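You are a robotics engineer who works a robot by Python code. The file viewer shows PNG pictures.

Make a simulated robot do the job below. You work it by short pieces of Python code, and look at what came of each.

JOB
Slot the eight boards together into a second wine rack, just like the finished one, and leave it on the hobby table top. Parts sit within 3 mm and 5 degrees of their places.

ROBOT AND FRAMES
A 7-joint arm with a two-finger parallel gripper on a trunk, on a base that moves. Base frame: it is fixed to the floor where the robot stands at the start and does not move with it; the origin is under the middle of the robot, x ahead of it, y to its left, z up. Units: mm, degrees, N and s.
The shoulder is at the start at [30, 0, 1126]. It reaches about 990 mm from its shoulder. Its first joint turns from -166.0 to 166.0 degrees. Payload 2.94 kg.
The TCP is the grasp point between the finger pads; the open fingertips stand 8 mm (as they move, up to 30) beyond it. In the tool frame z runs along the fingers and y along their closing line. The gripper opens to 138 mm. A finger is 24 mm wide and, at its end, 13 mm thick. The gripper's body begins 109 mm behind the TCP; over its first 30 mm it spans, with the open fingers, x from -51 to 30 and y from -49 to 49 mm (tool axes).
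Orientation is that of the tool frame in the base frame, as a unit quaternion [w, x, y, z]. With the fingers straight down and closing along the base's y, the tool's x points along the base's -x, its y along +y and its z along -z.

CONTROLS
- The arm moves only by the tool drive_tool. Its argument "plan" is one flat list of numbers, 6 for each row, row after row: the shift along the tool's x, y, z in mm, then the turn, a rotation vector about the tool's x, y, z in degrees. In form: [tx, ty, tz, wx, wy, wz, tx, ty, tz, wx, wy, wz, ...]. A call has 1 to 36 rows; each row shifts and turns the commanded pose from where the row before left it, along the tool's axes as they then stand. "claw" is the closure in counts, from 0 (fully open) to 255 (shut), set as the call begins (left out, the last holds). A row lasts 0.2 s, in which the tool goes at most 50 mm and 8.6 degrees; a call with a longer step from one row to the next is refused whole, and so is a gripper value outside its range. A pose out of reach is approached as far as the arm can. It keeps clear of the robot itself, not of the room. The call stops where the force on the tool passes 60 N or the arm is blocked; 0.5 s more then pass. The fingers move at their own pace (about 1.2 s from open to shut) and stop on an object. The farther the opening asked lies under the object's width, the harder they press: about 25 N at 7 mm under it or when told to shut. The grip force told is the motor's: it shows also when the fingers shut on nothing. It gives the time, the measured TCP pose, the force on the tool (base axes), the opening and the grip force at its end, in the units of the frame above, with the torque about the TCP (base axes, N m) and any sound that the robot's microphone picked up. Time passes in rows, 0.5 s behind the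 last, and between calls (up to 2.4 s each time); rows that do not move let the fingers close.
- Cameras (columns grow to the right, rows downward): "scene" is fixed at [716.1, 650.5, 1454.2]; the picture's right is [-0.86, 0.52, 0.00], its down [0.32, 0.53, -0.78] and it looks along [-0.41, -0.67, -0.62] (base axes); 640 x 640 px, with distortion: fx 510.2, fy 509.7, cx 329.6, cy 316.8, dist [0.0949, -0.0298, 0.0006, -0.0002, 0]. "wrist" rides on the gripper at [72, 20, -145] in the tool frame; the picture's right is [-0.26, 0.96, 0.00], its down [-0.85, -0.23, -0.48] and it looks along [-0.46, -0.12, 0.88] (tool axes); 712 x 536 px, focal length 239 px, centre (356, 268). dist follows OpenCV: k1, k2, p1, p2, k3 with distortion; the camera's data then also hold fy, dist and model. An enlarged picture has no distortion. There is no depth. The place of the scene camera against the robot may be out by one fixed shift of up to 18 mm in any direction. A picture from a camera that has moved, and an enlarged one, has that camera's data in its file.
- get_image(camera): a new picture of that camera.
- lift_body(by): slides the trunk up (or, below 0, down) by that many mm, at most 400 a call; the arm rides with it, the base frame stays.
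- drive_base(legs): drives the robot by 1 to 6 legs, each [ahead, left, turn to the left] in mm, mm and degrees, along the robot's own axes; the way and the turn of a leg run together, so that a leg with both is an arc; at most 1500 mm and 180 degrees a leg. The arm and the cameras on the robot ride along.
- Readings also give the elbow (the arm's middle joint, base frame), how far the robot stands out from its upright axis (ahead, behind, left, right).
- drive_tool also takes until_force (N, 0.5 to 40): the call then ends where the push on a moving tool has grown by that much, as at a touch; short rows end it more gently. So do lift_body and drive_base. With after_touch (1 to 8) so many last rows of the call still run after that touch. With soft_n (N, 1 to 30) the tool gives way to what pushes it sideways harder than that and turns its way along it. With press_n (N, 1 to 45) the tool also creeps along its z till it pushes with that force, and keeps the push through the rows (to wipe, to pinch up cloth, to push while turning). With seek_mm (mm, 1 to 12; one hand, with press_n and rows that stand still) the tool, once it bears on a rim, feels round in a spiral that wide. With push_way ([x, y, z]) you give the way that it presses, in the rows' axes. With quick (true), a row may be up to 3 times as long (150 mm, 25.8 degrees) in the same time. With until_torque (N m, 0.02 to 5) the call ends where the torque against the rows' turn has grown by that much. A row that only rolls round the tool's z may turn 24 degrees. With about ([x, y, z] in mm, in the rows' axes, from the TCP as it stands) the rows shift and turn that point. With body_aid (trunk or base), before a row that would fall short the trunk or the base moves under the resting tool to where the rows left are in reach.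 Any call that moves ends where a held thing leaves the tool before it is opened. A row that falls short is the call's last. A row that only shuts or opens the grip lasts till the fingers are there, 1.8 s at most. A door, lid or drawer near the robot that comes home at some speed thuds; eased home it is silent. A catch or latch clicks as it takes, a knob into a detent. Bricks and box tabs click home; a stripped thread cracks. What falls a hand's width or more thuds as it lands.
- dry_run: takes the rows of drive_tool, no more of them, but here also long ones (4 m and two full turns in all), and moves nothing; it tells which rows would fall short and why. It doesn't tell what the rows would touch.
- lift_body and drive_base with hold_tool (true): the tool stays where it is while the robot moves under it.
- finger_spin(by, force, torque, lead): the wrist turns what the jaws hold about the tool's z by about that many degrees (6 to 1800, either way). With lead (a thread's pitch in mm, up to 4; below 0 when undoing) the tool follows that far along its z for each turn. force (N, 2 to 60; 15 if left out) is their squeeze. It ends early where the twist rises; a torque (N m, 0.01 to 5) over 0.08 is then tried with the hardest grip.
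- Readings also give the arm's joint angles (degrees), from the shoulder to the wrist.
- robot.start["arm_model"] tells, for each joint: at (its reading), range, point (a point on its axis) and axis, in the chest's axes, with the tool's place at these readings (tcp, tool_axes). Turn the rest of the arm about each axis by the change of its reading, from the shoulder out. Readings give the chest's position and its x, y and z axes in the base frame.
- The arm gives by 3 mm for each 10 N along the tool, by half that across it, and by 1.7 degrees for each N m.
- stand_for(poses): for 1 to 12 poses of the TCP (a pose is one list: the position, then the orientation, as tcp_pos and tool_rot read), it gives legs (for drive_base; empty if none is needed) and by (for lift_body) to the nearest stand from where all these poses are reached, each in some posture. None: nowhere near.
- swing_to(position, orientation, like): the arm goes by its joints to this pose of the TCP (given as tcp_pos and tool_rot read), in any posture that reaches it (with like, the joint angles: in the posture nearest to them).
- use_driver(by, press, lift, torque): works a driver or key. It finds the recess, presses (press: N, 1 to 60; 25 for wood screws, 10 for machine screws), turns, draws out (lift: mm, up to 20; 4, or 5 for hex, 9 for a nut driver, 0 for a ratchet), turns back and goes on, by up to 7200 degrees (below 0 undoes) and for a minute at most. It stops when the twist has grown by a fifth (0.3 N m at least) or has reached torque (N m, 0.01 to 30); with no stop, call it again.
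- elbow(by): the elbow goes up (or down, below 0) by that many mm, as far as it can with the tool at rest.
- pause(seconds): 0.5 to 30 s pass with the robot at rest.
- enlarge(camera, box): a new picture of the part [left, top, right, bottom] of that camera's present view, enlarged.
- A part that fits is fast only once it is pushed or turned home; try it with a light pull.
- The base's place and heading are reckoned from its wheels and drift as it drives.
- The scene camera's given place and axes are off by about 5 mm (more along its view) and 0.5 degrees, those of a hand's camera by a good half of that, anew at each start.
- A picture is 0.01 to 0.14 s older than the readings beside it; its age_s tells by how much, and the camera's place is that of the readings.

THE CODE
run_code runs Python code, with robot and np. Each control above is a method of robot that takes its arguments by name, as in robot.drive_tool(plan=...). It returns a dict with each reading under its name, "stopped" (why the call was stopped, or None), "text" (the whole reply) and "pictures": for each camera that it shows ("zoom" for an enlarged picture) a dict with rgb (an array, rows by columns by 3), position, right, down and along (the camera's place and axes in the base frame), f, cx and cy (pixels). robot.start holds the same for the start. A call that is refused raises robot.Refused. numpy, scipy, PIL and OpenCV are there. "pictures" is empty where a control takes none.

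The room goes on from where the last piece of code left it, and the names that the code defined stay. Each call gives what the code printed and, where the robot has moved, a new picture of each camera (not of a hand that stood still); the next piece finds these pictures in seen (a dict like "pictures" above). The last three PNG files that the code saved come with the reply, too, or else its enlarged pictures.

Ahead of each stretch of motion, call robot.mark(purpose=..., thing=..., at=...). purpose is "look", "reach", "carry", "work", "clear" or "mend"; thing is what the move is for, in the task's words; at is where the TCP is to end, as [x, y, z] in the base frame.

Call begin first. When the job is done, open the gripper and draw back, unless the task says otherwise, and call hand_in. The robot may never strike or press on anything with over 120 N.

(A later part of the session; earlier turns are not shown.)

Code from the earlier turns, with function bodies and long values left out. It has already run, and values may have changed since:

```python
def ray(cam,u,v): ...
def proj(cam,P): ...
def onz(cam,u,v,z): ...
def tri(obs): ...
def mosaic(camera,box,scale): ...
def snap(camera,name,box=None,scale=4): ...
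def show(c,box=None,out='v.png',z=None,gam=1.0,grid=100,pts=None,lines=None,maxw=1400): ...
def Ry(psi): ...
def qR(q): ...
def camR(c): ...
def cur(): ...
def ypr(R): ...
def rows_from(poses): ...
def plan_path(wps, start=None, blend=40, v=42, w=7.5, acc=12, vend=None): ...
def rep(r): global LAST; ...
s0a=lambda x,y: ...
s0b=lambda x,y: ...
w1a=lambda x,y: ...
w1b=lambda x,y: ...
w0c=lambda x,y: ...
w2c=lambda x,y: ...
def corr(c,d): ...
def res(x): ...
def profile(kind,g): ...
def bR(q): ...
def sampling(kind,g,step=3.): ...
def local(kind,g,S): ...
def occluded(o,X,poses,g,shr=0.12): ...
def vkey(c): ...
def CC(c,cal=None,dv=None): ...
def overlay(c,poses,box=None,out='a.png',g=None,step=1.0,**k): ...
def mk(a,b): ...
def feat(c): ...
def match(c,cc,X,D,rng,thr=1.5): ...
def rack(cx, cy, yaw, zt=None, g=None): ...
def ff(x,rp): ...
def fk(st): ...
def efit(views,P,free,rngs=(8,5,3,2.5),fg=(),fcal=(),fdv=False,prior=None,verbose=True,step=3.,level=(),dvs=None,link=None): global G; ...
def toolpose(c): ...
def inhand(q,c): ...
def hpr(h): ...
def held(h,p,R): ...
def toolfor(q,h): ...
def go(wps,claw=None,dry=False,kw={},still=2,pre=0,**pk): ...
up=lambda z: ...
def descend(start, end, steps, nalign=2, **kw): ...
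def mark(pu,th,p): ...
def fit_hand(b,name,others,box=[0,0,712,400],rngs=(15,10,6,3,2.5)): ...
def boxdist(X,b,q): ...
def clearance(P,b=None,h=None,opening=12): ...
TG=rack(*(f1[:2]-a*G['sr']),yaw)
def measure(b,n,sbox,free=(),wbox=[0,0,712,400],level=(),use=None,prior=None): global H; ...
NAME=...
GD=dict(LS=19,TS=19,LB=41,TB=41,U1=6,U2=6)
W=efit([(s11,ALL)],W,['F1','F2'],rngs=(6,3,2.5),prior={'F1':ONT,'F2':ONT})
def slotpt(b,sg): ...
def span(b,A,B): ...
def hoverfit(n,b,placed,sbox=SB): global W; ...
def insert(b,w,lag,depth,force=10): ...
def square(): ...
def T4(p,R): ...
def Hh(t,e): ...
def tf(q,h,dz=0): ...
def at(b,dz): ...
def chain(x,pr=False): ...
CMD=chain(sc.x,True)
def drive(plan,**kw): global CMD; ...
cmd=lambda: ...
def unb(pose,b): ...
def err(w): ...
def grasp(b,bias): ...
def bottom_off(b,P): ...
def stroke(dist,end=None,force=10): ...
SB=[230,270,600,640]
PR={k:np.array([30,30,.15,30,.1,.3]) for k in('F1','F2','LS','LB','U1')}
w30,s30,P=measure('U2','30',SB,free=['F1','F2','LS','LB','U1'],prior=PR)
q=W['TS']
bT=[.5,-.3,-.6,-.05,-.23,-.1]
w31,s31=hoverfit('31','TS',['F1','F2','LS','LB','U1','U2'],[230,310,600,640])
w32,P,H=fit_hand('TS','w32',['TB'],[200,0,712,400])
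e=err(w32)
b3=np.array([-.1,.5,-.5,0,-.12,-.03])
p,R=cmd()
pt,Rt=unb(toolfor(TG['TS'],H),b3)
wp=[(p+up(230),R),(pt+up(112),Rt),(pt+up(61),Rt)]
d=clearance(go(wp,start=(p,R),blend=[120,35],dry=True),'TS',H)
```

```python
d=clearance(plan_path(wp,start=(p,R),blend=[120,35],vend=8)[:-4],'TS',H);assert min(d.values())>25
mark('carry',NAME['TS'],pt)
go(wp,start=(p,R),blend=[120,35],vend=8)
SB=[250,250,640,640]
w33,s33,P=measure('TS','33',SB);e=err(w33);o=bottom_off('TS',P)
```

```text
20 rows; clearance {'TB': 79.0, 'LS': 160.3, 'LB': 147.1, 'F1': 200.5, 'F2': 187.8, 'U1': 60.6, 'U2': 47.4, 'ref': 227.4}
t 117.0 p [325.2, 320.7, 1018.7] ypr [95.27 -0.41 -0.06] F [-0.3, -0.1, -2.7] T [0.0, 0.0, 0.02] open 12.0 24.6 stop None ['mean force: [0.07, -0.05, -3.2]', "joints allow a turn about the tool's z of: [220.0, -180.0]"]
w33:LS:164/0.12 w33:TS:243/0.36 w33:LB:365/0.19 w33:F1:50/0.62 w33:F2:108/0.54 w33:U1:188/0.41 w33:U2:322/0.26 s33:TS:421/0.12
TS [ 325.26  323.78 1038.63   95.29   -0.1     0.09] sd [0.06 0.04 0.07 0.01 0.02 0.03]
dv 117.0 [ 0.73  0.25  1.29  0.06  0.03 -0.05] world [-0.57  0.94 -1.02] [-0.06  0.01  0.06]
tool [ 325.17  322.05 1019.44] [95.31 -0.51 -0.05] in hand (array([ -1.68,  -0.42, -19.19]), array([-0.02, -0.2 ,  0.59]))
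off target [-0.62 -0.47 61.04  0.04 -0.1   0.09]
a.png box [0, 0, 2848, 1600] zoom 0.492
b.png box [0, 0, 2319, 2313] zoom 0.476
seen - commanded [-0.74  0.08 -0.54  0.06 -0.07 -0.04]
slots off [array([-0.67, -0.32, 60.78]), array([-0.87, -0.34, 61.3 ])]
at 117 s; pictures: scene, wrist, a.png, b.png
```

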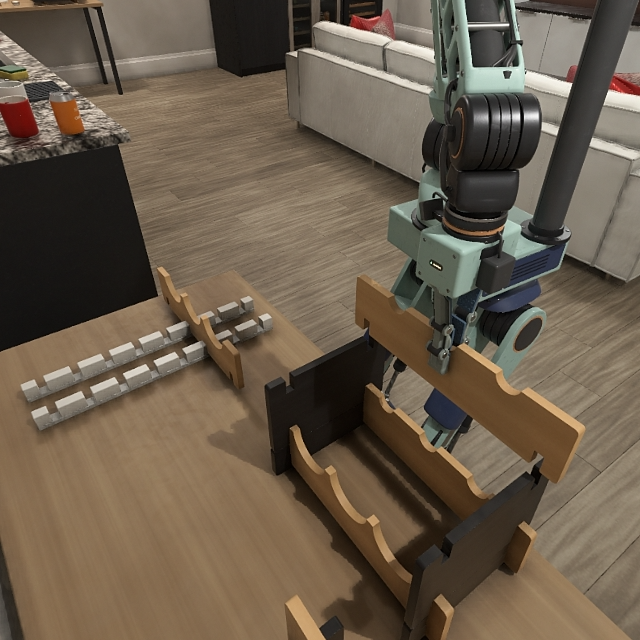

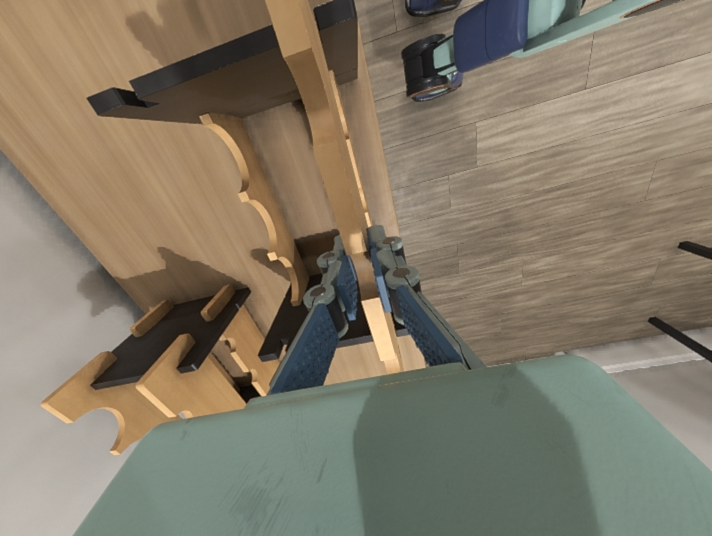

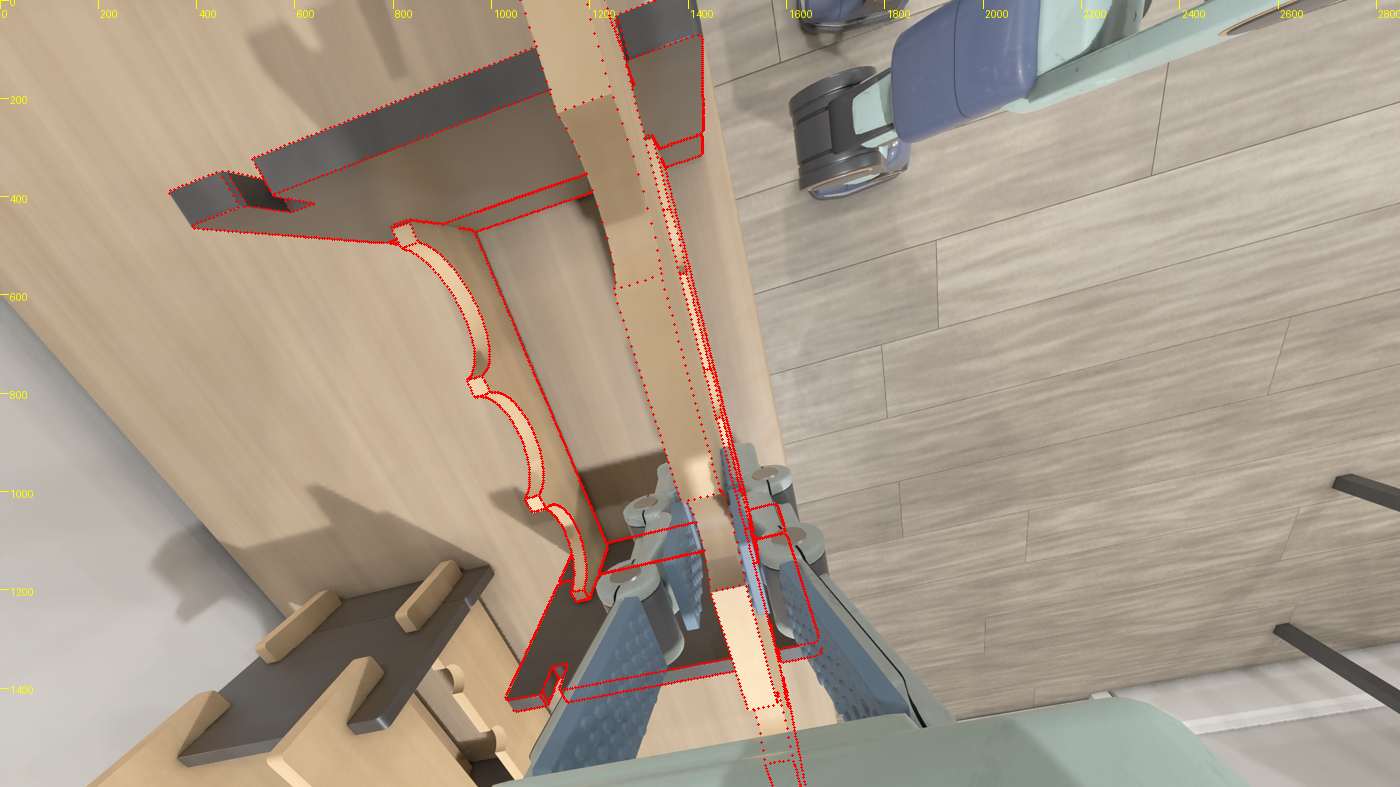

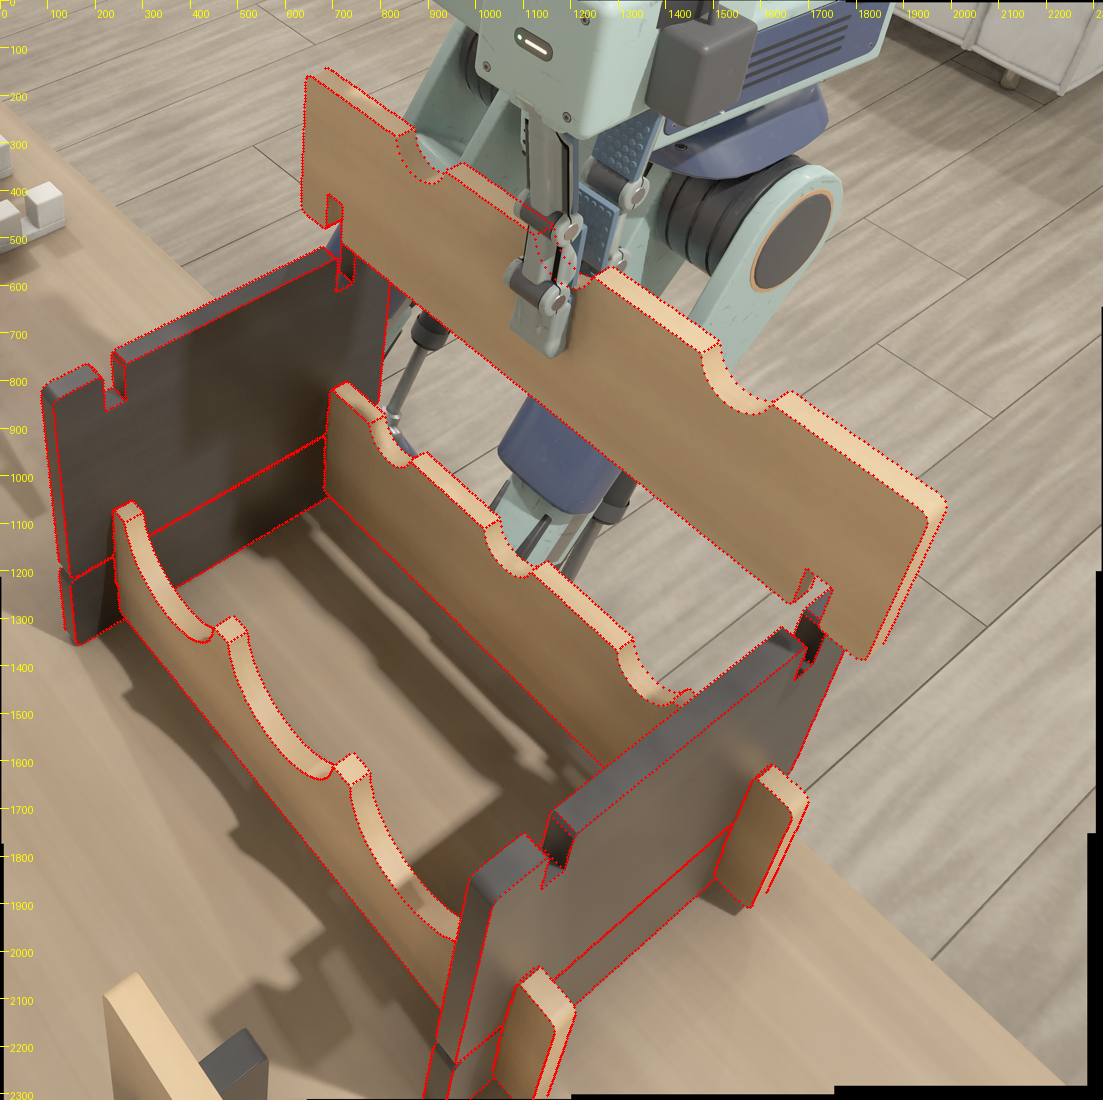

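```python
r=stroke(P['TS'][2]-TG['TS'][2],unb(toolfor(TG['TS'],H),.5*b3+.5*e))
PR={k:np.array([30,30,.15,30,.1,.3]) for k in('F1','F2','LS','LB','U1','U2')}
w34,s34,P=measure('TS','34',SB,free=list(PR),prior=PR);e=err(w34)
W.update({k:P[k] for k in list(PR)+['TS']});square()
```

```text
t 121.8 p [326.4, 322.0, 957.6] ypr [95.27 -0.9  -0.2 ] F [0.0, -0.2, 0.8] T [0.07, 0.06, -0.04] open 12.0 24.8 stop stopped in row 22: the force on the tool changed by as much as was asked; the commanded pose now lies on the row's line, as far along as the tool got ["joints allow a turn about the tool's z of: [270.0, -180.0]", "stopped in row 22: the force on the tool changed by as much as was asked; the commanded pose now lies on the row's line, as far along as the tool got"]
w34:LS:143/0.18 w34:TS:230/0.35 w34:LB:365/0.21 w34:F1:41/0.19 w34:F2:127/0.16 w34:U1:84/0.22 w34:U2:257/0.29 s34:F1:124/0.2 s34:F2:151/0.4 s34:LS:386/0.12 s34:TS:398/0.11 s34:LB:394/0.16 s34:U1:336/0.38 s34:U2:341/0.38
TS [325.91 324.16 978.05  95.26   0.03  -0.26] sd [0.08 0.05 0.09 0.02 0.02 0.03]
F1 [387.05 480.45 797.93   5.2   -0.1    0.22] sd [0.14 0.06 0.14 0.04 0.09 0.07]
F2 [414.97 180.92 797.65   5.18   0.11   0.28] sd [0.07 0.08 0.12 0.04 0.08 0.06]
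LS [326.06 324.21 837.84  95.24  -0.     0.04] sd [0.06 0.05 0.09 0.03 0.04 0.04]
LB [475.68 337.67 837.7   95.25   0.01   0.03] sd [0.04 0.04 0.08 0.01 0.03 0.03]
U1 [387.08 480.6  937.8    5.12   0.01  -0.01] sd [0.07 0.05 0.12 0.02 0.05 0.02]
U2 [414.65 181.4  937.87   5.24   0.03  -0.1 ] sd [0.06 0.06 0.07 0.02 0.03 0.02]
dv 121.8 [ 0.31  0.39  1.64 -0.01 -0.08 -0.03] world [-0.1   1.15 -1.26] [-0.01 -0.09 -0.01]
tool [325.92 322.35 958.85] [95.25 -0.95 -0.17] in hand (array([ -1.71,  -0.46, -19.2 ]), array([ 0.01, -0.23,  0.66]))
off target [ 0.03 -0.1   0.46  0.01  0.03 -0.26]
a.png box [0, 0, 2848, 1600] zoom 0.492
b.png box [0, 0, 2319, 2313] zoom 0.476
seen - commanded [-0.32  0.14  0.85 -0.   -0.43 -0.06]
rail offset -0.28 feet skew -0.05 -0.06 F2 in F1 [   0.66 -300.83    0.89]
at 122 s; pictures: scene, wrist, a.png, b.png
```

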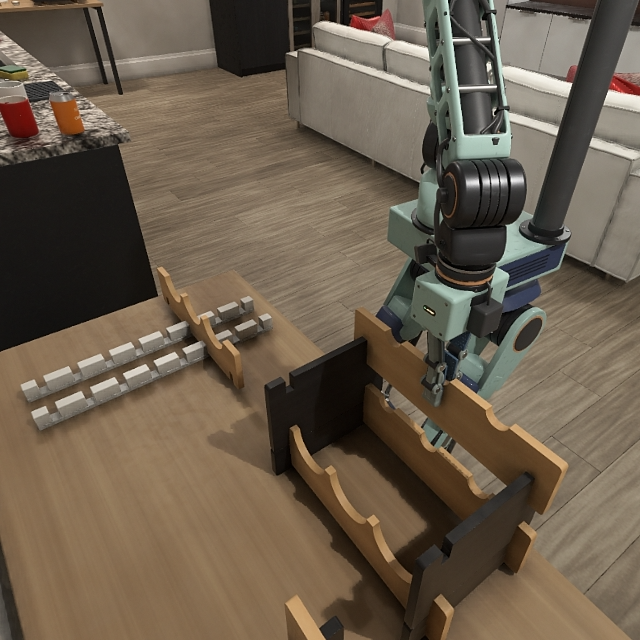

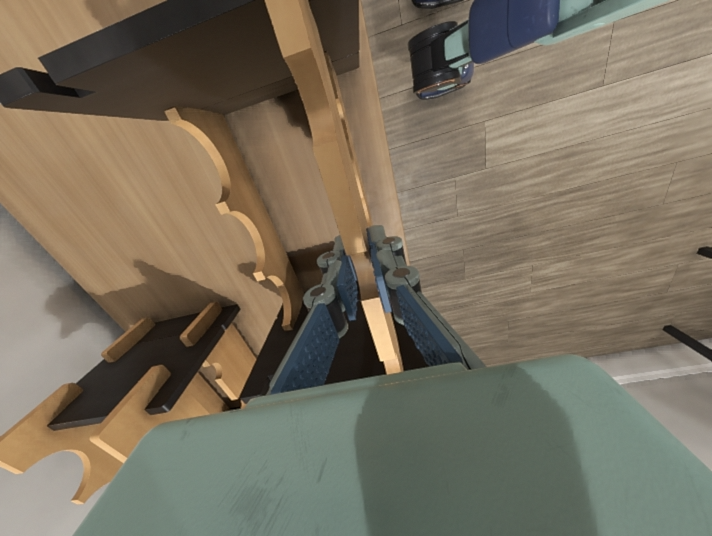

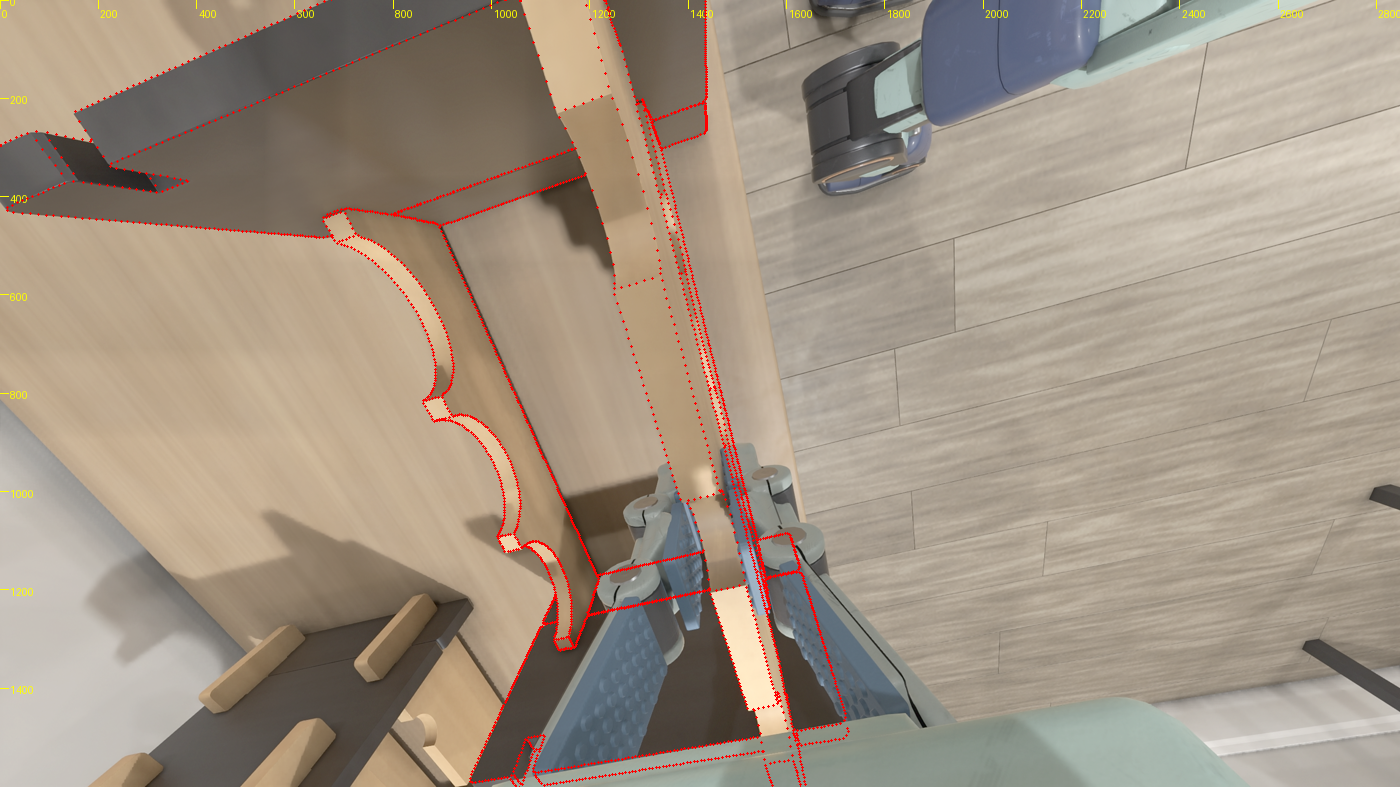

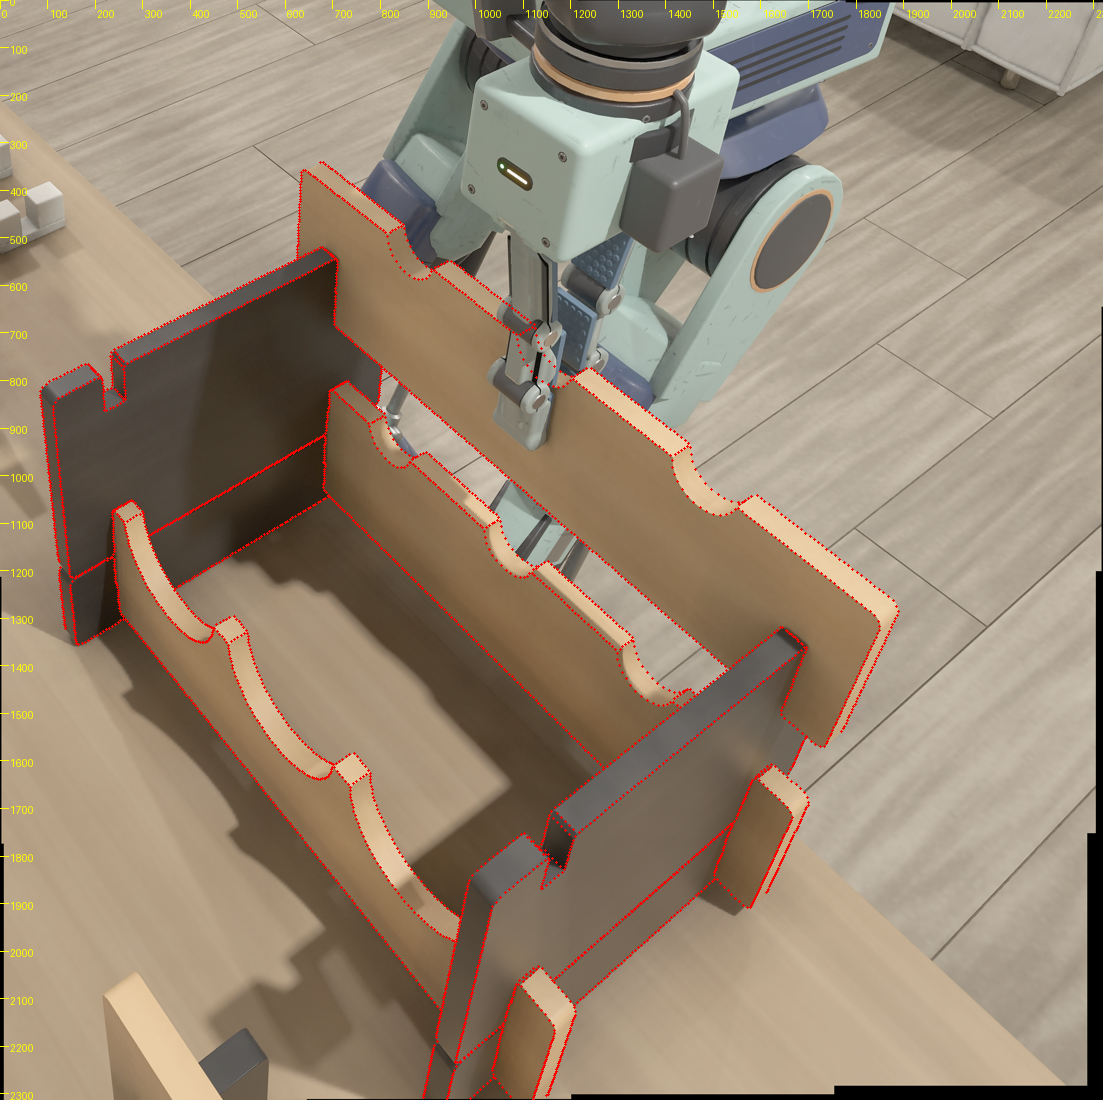

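```python
CMD[2,3]=toolpose(w34)[0][2]+.2
p,R=cmd();q=W['TB'];bT=[.6,-.8,-.2,-.1,-.2,-.03]
wp=[(p+up(95),R),unb((q[:3]+up(150),Ry(q[3])),bT),unb((q[:3]+up(42),Ry(q[3])),bT)]
d=clearance(go(wp,start=(p,R),blend=[40,65],dry=True,vend=9),opening=36);assert min(d.values())>10
mark('clear',NAME['TS'],p)
drive([0.]*6,claw=190)
mark('reach',NAME['TB'],q[:3]-up(GD['TB']))
go(wp,start=(p,R),blend=[40,65],vend=9)
w35,s35=hoverfit('35','TB',['F1','F2','LS','LB','U1','U2','TS'],[240,290,600,640]);e=err(w35);square()
```

```text
23 every row is in reach
21 rows; clearance {'TB': 16.6, 'LS': 91.8, 'TS': 11.6, 'LB': 145.4, 'F1': 186.2, 'F2': 183.5, 'U1': 132.3, 'U2': 63.3, 'ref': 261.5}
t 122.6 p [326.4, 321.9, 957.6] ypr [95.27 -0.9  -0.2 ] F [0.3, 1.0, 0.8] T [0.02, 0.0, 0.03] open 35.5 0.1 stop None ['mean force: [0.25, -0.02, -0.04]', "joints allow a turn about the tool's z of: [270.0, -180.0]"]
t 127.3 p [513.8, -179.4, 877.8] ypr [95.43  0.24 -0.09] F [-1.1, 0.0, -0.3] T [0.0, -0.02, 0.04] open 35.5 0.1 stop None ['mean force: [0.37, -0.15, 0.02]', "joints allow a turn about the tool's z of: [330.0, -100.0]"]
s35:F1:124/0.19 s35:F2:147/0.27 s35:LS:392/0.11 s35:TS:418/0.07 s35:LB:387/0.18 s35:U1:339/0.37 s35:U2:333/0.38
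F1 [387.36 480.51 797.93   5.21  -0.09   0.24] sd [0.19 0.06 0.1  0.05 0.1  0.07]
F2 [414.99 180.83 797.65   5.14   0.11   0.4 ] sd [0.09 0.13 0.1  0.08 0.09 0.12]
LS [326.03 324.23 837.81  95.23  -0.     0.05] sd [0.07 0.05 0.09 0.03 0.04 0.05]
LB [475.68 337.73 837.68  95.26   0.05   0.05] sd [0.05 0.05 0.09 0.02 0.05 0.04]
U1 [387.04 480.62 937.81   5.09  -0.    -0.  ] sd [0.07 0.05 0.1  0.02 0.05 0.02]
U2 [414.73 181.45 937.88   5.27   0.01  -0.09] sd [0.07 0.1  0.1  0.05 0.05 0.05]
TS [326.33 324.25 978.05  95.24   0.     0.1 ] sd [0.08 0.05 0.09 0.02 0.03 0.04]
w35:TB:395/0.21
dv 127.3 [-0.79 -2.12  1.68  0.01 -0.09 -0.02] world [ 0.59 -1.18 -2.48] [-0.02 -0.09 -0.03]
tool [ 514.14 -179.71  877.86] [95.38  0.   -0.03] board [ 513.43 -179.91  835.79   95.33    0.     -0.01]
a.png box [0, 0, 2848, 1600] zoom 0.492
b.png box [0, 0, 2148, 2069] zoom 0.532
seen - commanded [ 1.31 -0.6  -0.13 -0.13 -0.2   0.02]
rail offset -0.23 feet skew -0.04 -0.11 F2 in F1 [   0.33 -300.95    0.99]
at 127 s; pictures: scene, wrist, a.png, b.png
```

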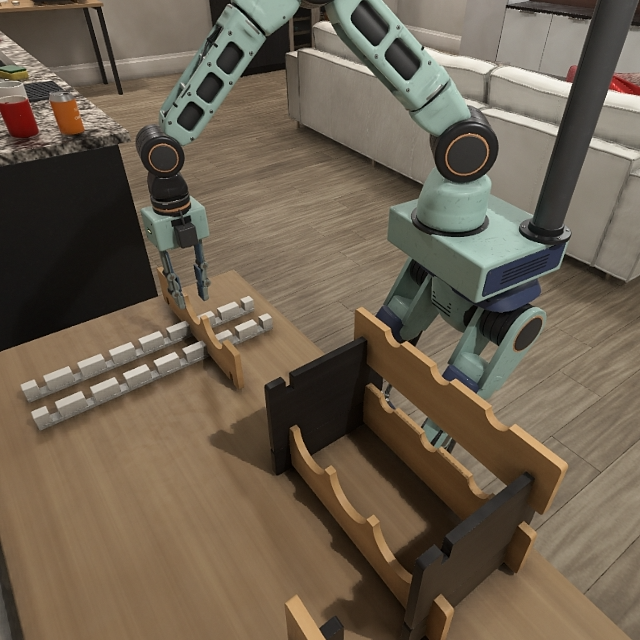

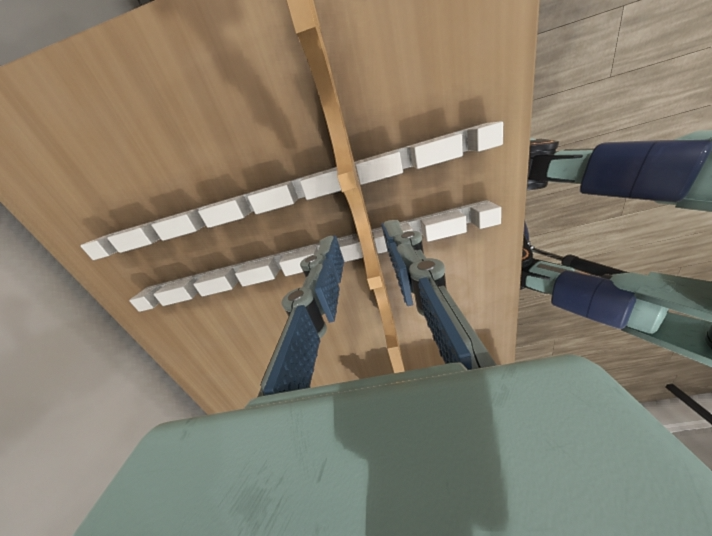

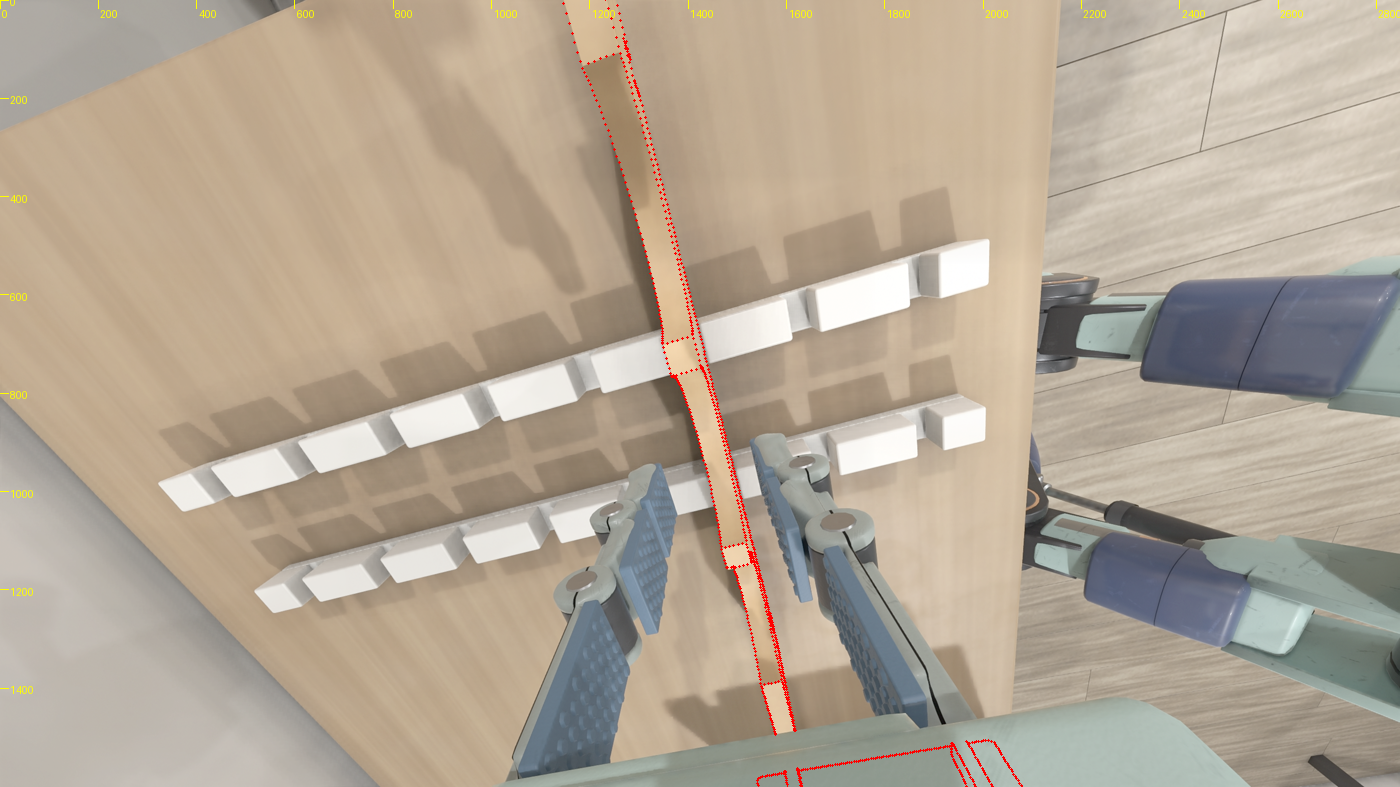

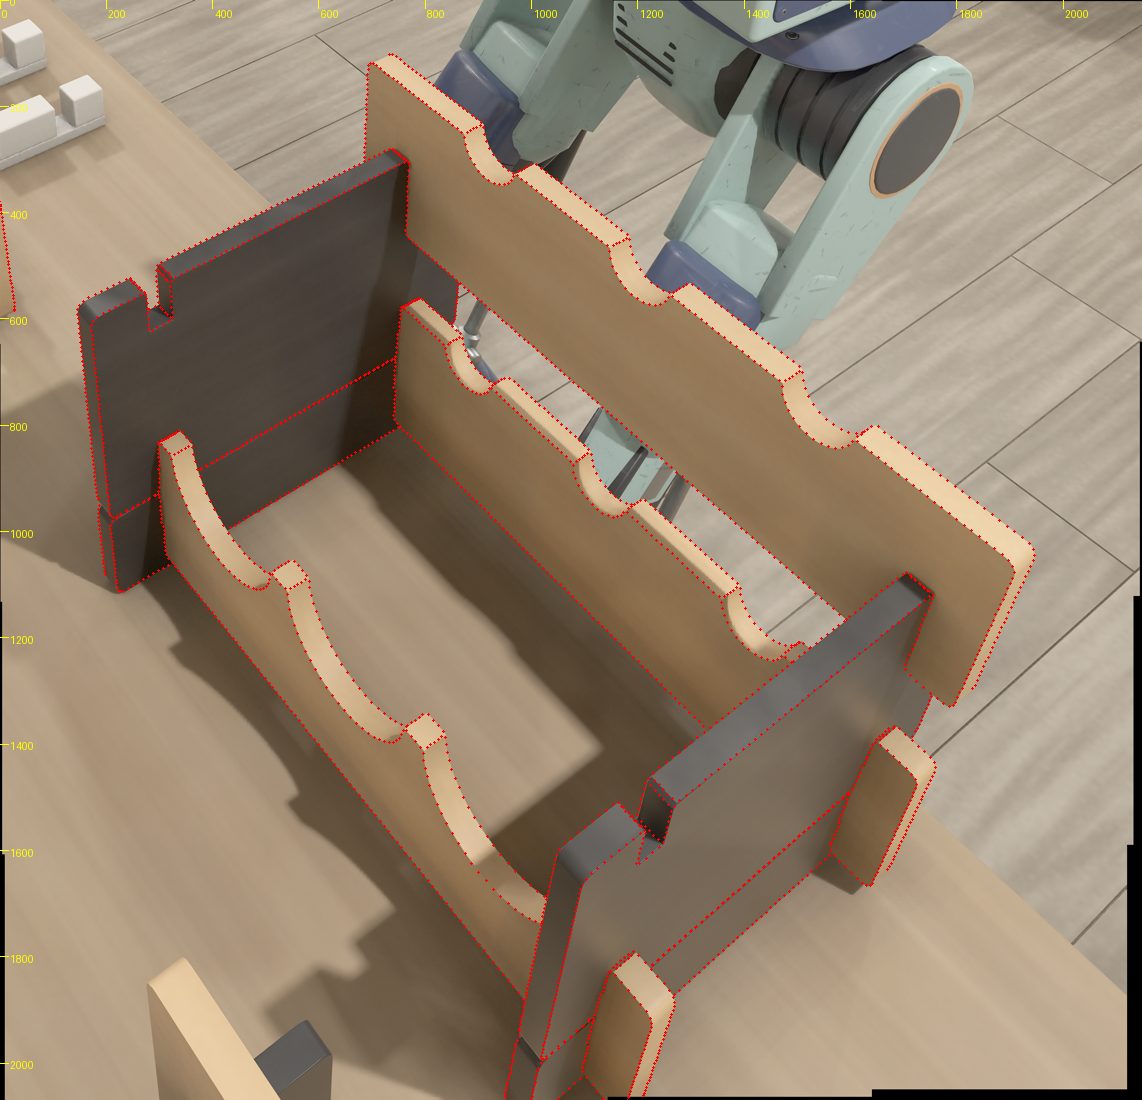

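```python
grasp('TB',.3*e+.7*np.array(bT))
w36=snap('wrist','w36',[200,0,500,400]);s36=snap('scene','s36',[140,250,260,400],6)
efit([(w36,{'TB':'TB'})],W,[],rngs=(20,12,6),fdv=True,dvs=np.array([2,2,2,.15,.15,.15]),verbose=False)
P=efit([(w36,{'TB':'TB'}),(s36,{'TB':'TB'})],W,['TB'],rngs=(10,6,3,2.5),fdv=True,dvs=np.array([2,2,2,.15,.15,.15]))
H=inhand(P['TB'],w36);print(hpr(H));e=err(w36)
overlay(w36,P,None,'a.png',gam=.8,step=2,grid=200)
TG['TB']=span('TB',slotpt('U2',1),slotpt('U1',1))
b4=np.array([-.15,.1,-.5,.1,-.25,0])
p,R=cmd();pt,Rt=unb(toolfor(TG['TB'],H),b4)
wp=[(p+up(240),R),(pt+up(112),Rt),(pt+up(61),Rt)]
PP=go(wp,start=(p,R),blend=[110,35],dry=True,vend=8);d=clearance(PP,'TB',H);d=clearance(PP[:-4],'TB',H)
```

```text
t 128.9 p [515.2, -180.2, 795.1] ypr [95.43  0.24 -0.09] F [-0.5, 0.4, 0.1] T [0.01, 0.02, 0.04] open 35.5 0.0 stop None ["joints allow a turn about the tool's z of: [330.0, -100.0]"]
t 129.7 p [514.9, -180.4, 795.1] ypr [95.43  0.24 -0.09] F [-0.4, -0.4, -0.1] T [-0.01, 0.03, -0.02] open 12.2 24.7 stop None ['mean force: [0.1, -0.08, 0.16]', "joints allow a turn about the tool's z of: [330.0, -100.0]"]
w36:TB:221/0.28 s36:TB:353/0.19
TB [ 514.52 -179.87  835.71   95.34    0.03    0.31] sd [0.26 0.99 0.82 0.03 0.07 0.06]
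dv 129.7 [-0.51 -1.88  1.61 -0.01 -0.09 -0.05] world [ 0.35 -0.97 -2.31] [-0.01 -0.1   0.  ]
(array([ -0.69,  -0.3 , -40.15]), array([-0.02, -0.06,  0.28]))
seen - commanded [ 1.65 -1.49  0.59 -0.2  -0.18  0.02]
a.png box [0, 0, 1200, 1600] zoom 0.688
slots apart 300.21312220098355 dz -0.053181443813969054 target [475.73 337.81 977.57  95.29   0.     0.  ]
25 every row is in reach
23 rows; clearance {'LS': 177.2, 'TS': 116.2, 'LB': 111.2, 'F1': 150.6, 'F2': 151.6, 'U1': 11.0, 'U2': 11.3, 'ref': 119.6}
19 rows; clearance {'LS': 200.8, 'TS': 126.4, 'LB': 152.3, 'F1': 200.3, 'F2': 182.2, 'U1': 60.6, 'U2': 53.0, 'ref': 133.1}
at 130 s; pictures: scene, wrist, a.png
```

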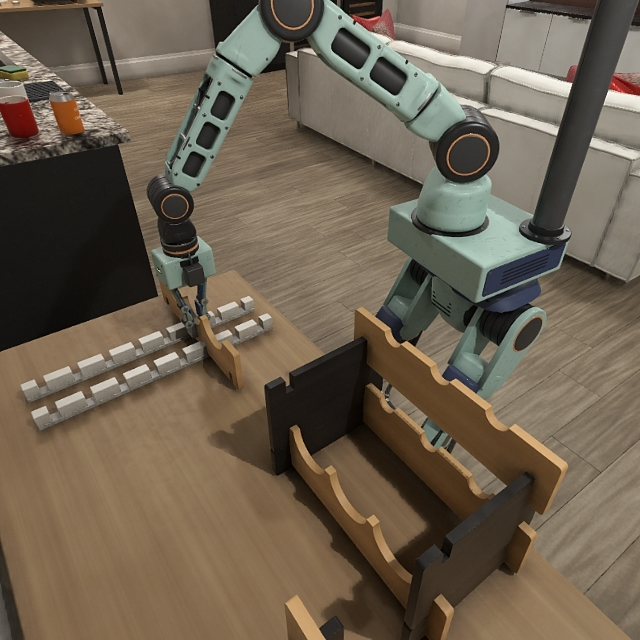

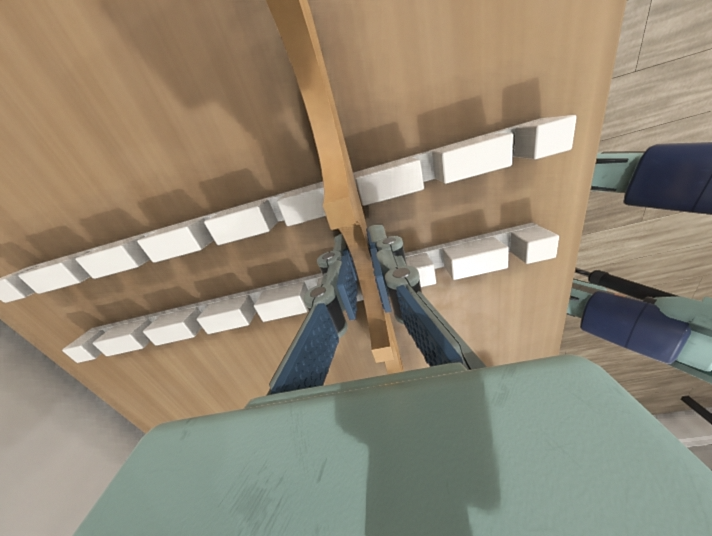

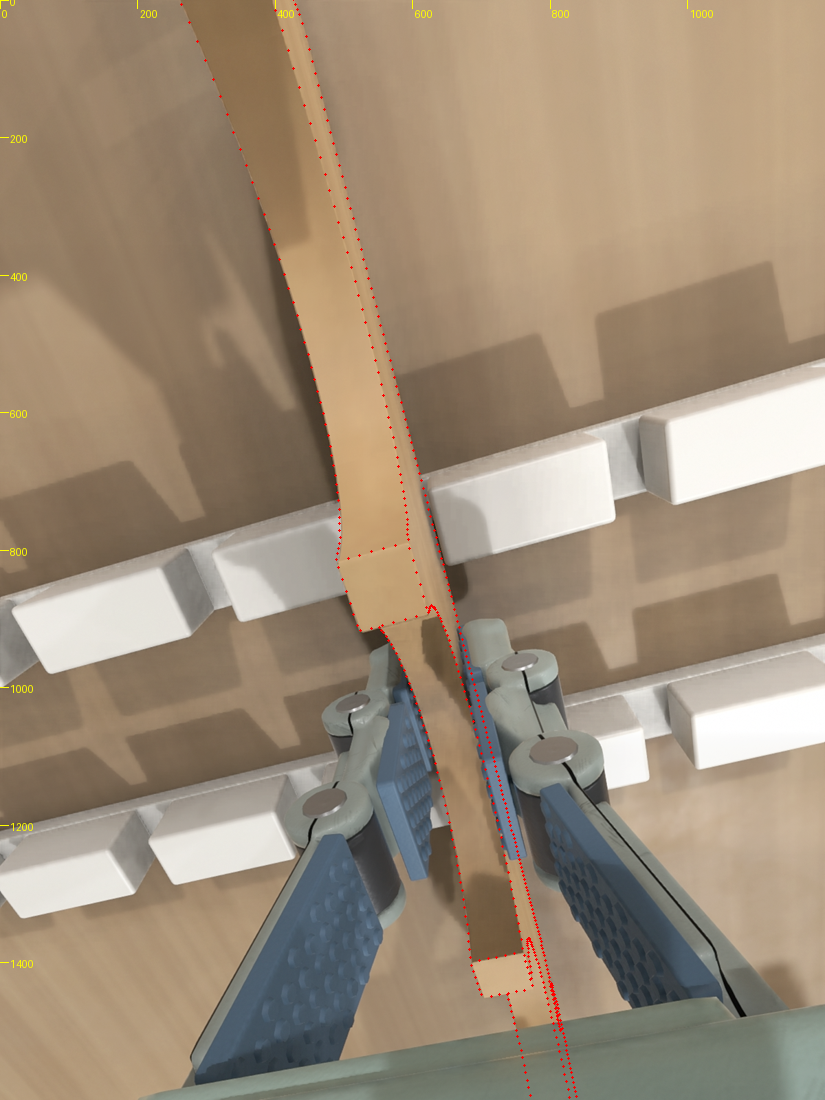

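```python
mark('carry',NAME['TB'],pt)
go(wp,start=(p,R),blend=[110,35],vend=8)
SB=[230,280,600,640]
w37,s37,P=measure('TB','37',SB);e=err(w37);o=bottom_off('TB',P)
```

```text
t 134.8 p [476.1, 334.9, 998.2] ypr [95.43 -0.16  0.01] F [0.1, 0.0, -2.6] T [-0.02, 0.04, -0.02] open 12.2 24.4 stop None ['mean force: [-0.16, 0.57, -2.13]', "joints allow a turn about the tool's z of: [270.0, -150.0]"]
w37:TB:216/0.35 w37:LS:373/0.19 w37:TS:305/0.14 w37:LB:156/0.18 w37:F1:86/0.5 w37:F2:83/0.28 w37:U1:182/0.34 w37:U2:136/0.39 s37:TB:456/0.23
TB [ 476.34  337.84 1038.24   95.26   -0.11    0.17] sd [0.04 0.03 0.06 0.01 0.02 0.03]
dv 134.8 [-0.82 -0.92  0.65 -0.04 -0.08 -0.03] world [ 0.73 -0.63 -1.01] [ 0.02 -0.08 -0.01]
tool [476.16 337.1  998.09] [95.28 -0.25  0.03] in hand (array([ -0.73,  -0.43, -40.16]), array([-0.02, -0.1 ,  0.43]))
off target [ 0.61  0.02 60.67 -0.03 -0.11  0.17]
a.png box [0, 0, 2848, 1600] zoom 0.492
b.png box [0, 0, 2207, 2128] zoom 0.517
seen - commanded [ 0.31  0.13 -0.83  0.17 -0.22 -0.03]
slots off [array([ 0.24,  0.16, 60.39]), array([ 0.4 ,  0.17, 60.96])]
at 135 s; pictures: scene, wrist, a.png, b.png
```

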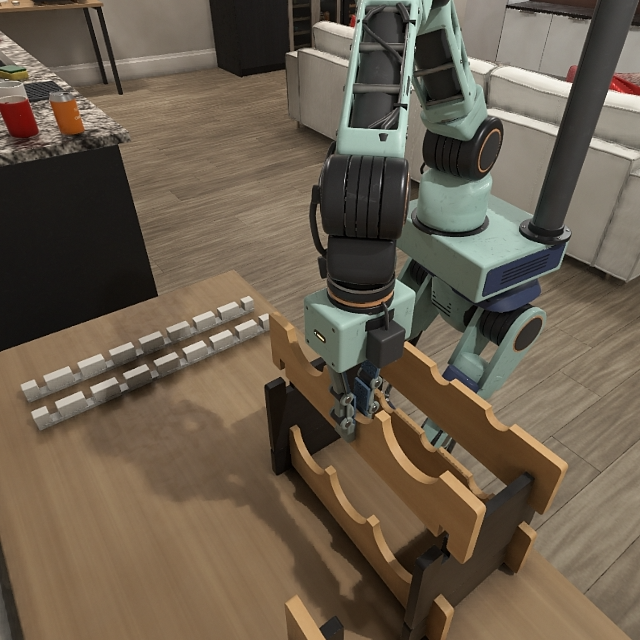

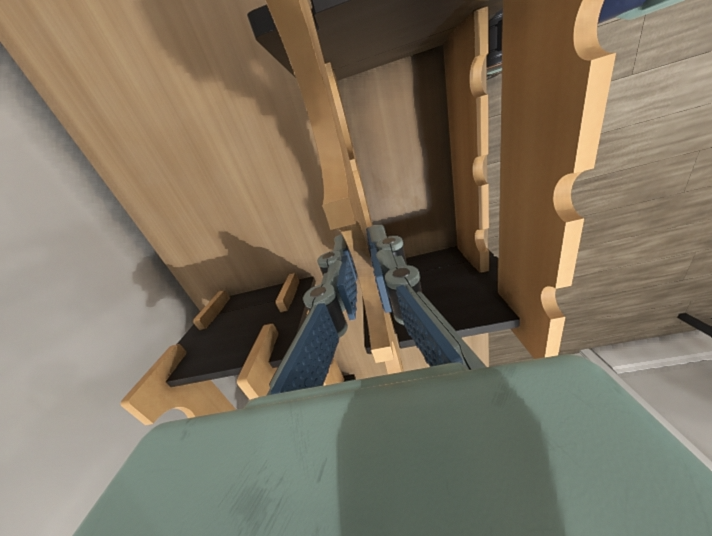

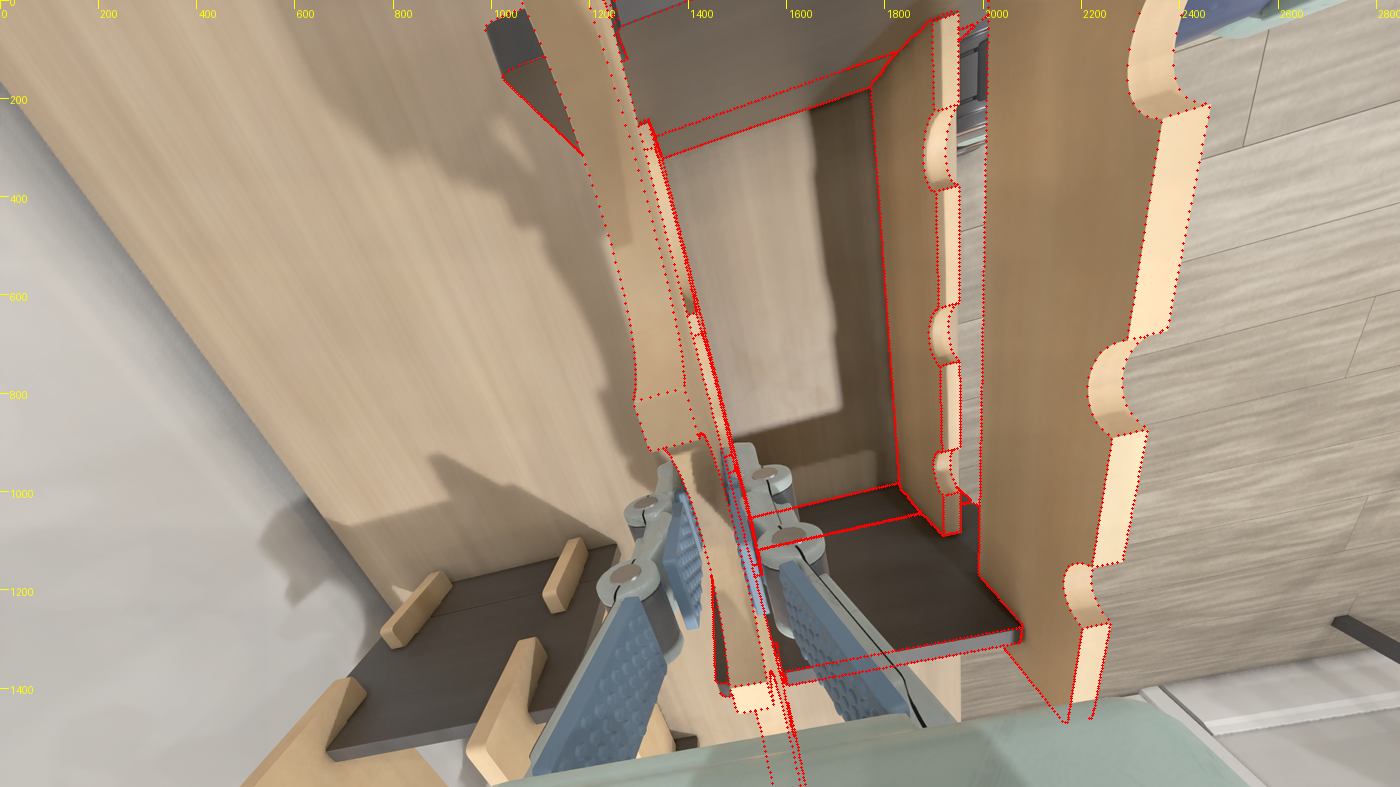

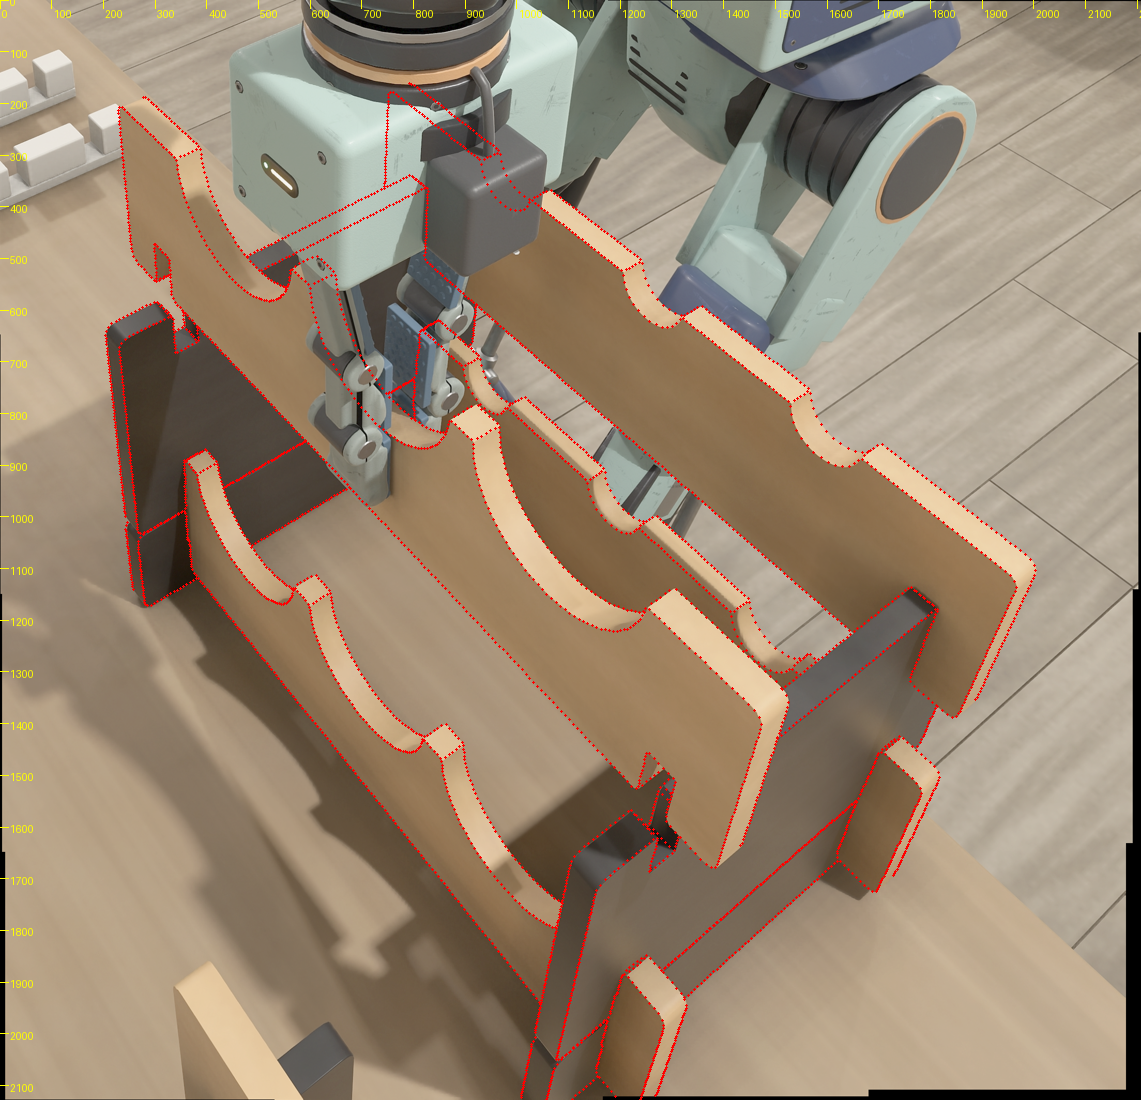

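```python
r=stroke(P['TB'][2]-TG['TB'][2],unb(toolfor(TG['TB'],H),.4*b4+.6*e))
PR={k:np.array([3,3,.15,3,.1,.3]) for k in('F1','F2','LS','LB','U1','U2','TS')}
w38,s38,P=measure('TB','38',SB,free=list(PR),prior=PR);e=err(w38)
W.update(P);square()
```

```text
t 139.9 p [476.7, 334.7, 938.2] ypr [95.35 -0.57 -0.05] F [-0.4, -1.3, 0.8] T [0.11, 0.02, 0.01] open 12.2 24.9 stop stopped in row 23: the force on the tool changed by as much as was asked; the commanded pose now lies on the row's line, as far along as the tool got ["joints allow a turn about the tool's z of: [270.0, -150.0]", "stopped in row 23: the force on the tool changed by as much as was asked; the commanded pose now lies on the row's line, as far along as the tool got"]
w38:TB:209/0.3 w38:LS:345/0.18 w38:TS:198/0.15 w38:LB:146/0.16 w38:F1:89/0.45 w38:F2:100/0.18 w38:U1:80/0.28 w38:U2:90/0.17 s38:F1:120/0.22 s38:F2:83/0.27 s38:TB:392/0.19 s38:LS:332/0.22 s38:TS:297/0.11 s38:LB:388/0.16 s38:U1:285/0.34 s38:U2:174/0.37
TB [475.75 337.38 977.9   95.25   0.01  -0.2 ] sd [0.05 0.04 0.08 0.01 0.03 0.03]
F1 [387.45 480.47 797.81   5.21  -0.11   0.25] sd [0.14 0.06 0.12 0.04 0.09 0.07]
F2 [414.99 181.1  797.65   5.12   0.08   0.23] sd [0.07 0.1  0.13 0.05 0.09 0.08]
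LS [326.09 324.21 837.81  95.23  -0.02   0.02] sd [0.06 0.04 0.1  0.03 0.04 0.04]
LB [475.77 337.72 837.69  95.25   0.03   0.05] sd [0.05 0.05 0.11 0.02 0.04 0.04]
U1 [387.28 480.6  937.82   5.06   0.03  -0.01] sd [0.08 0.05 0.11 0.02 0.05 0.02]
U2 [414.79 181.43 937.71   4.91   0.05  -0.  ] sd [0.06 0.12 0.11 0.05 0.04 0.05]
TS [326.38 324.32 977.97  95.24   0.     0.12] sd [0.07 0.04 0.08 0.03 0.04 0.03]
dv 139.9 [ 1.45 -0.5   0.33 -0.01 -0.07  0.05] world [-1.47 -0.03 -0.54] [ 0.   -0.04 -0.08]
tool [475.81 336.53 937.78] [95.24 -0.65 -0.03] in hand (array([ -0.79,  -0.47, -40.12]), array([ 0.01, -0.08,  0.45]))
off target [ 0.01 -0.43  0.33 -0.04  0.01 -0.2 ]
a.png box [0, 0, 2848, 1600] zoom 0.492
b.png box [0, 0, 2207, 2128] zoom 0.517
seen - commanded [ 0.26 -0.36 -0.82  0.17 -0.45 -0.09]
rail offset -0.22 feet skew -0.03 -0.12 F2 in F1 [   0.24 -300.63    1.16]
at 140 s; pictures: scene, wrist, a.png, b.png
```

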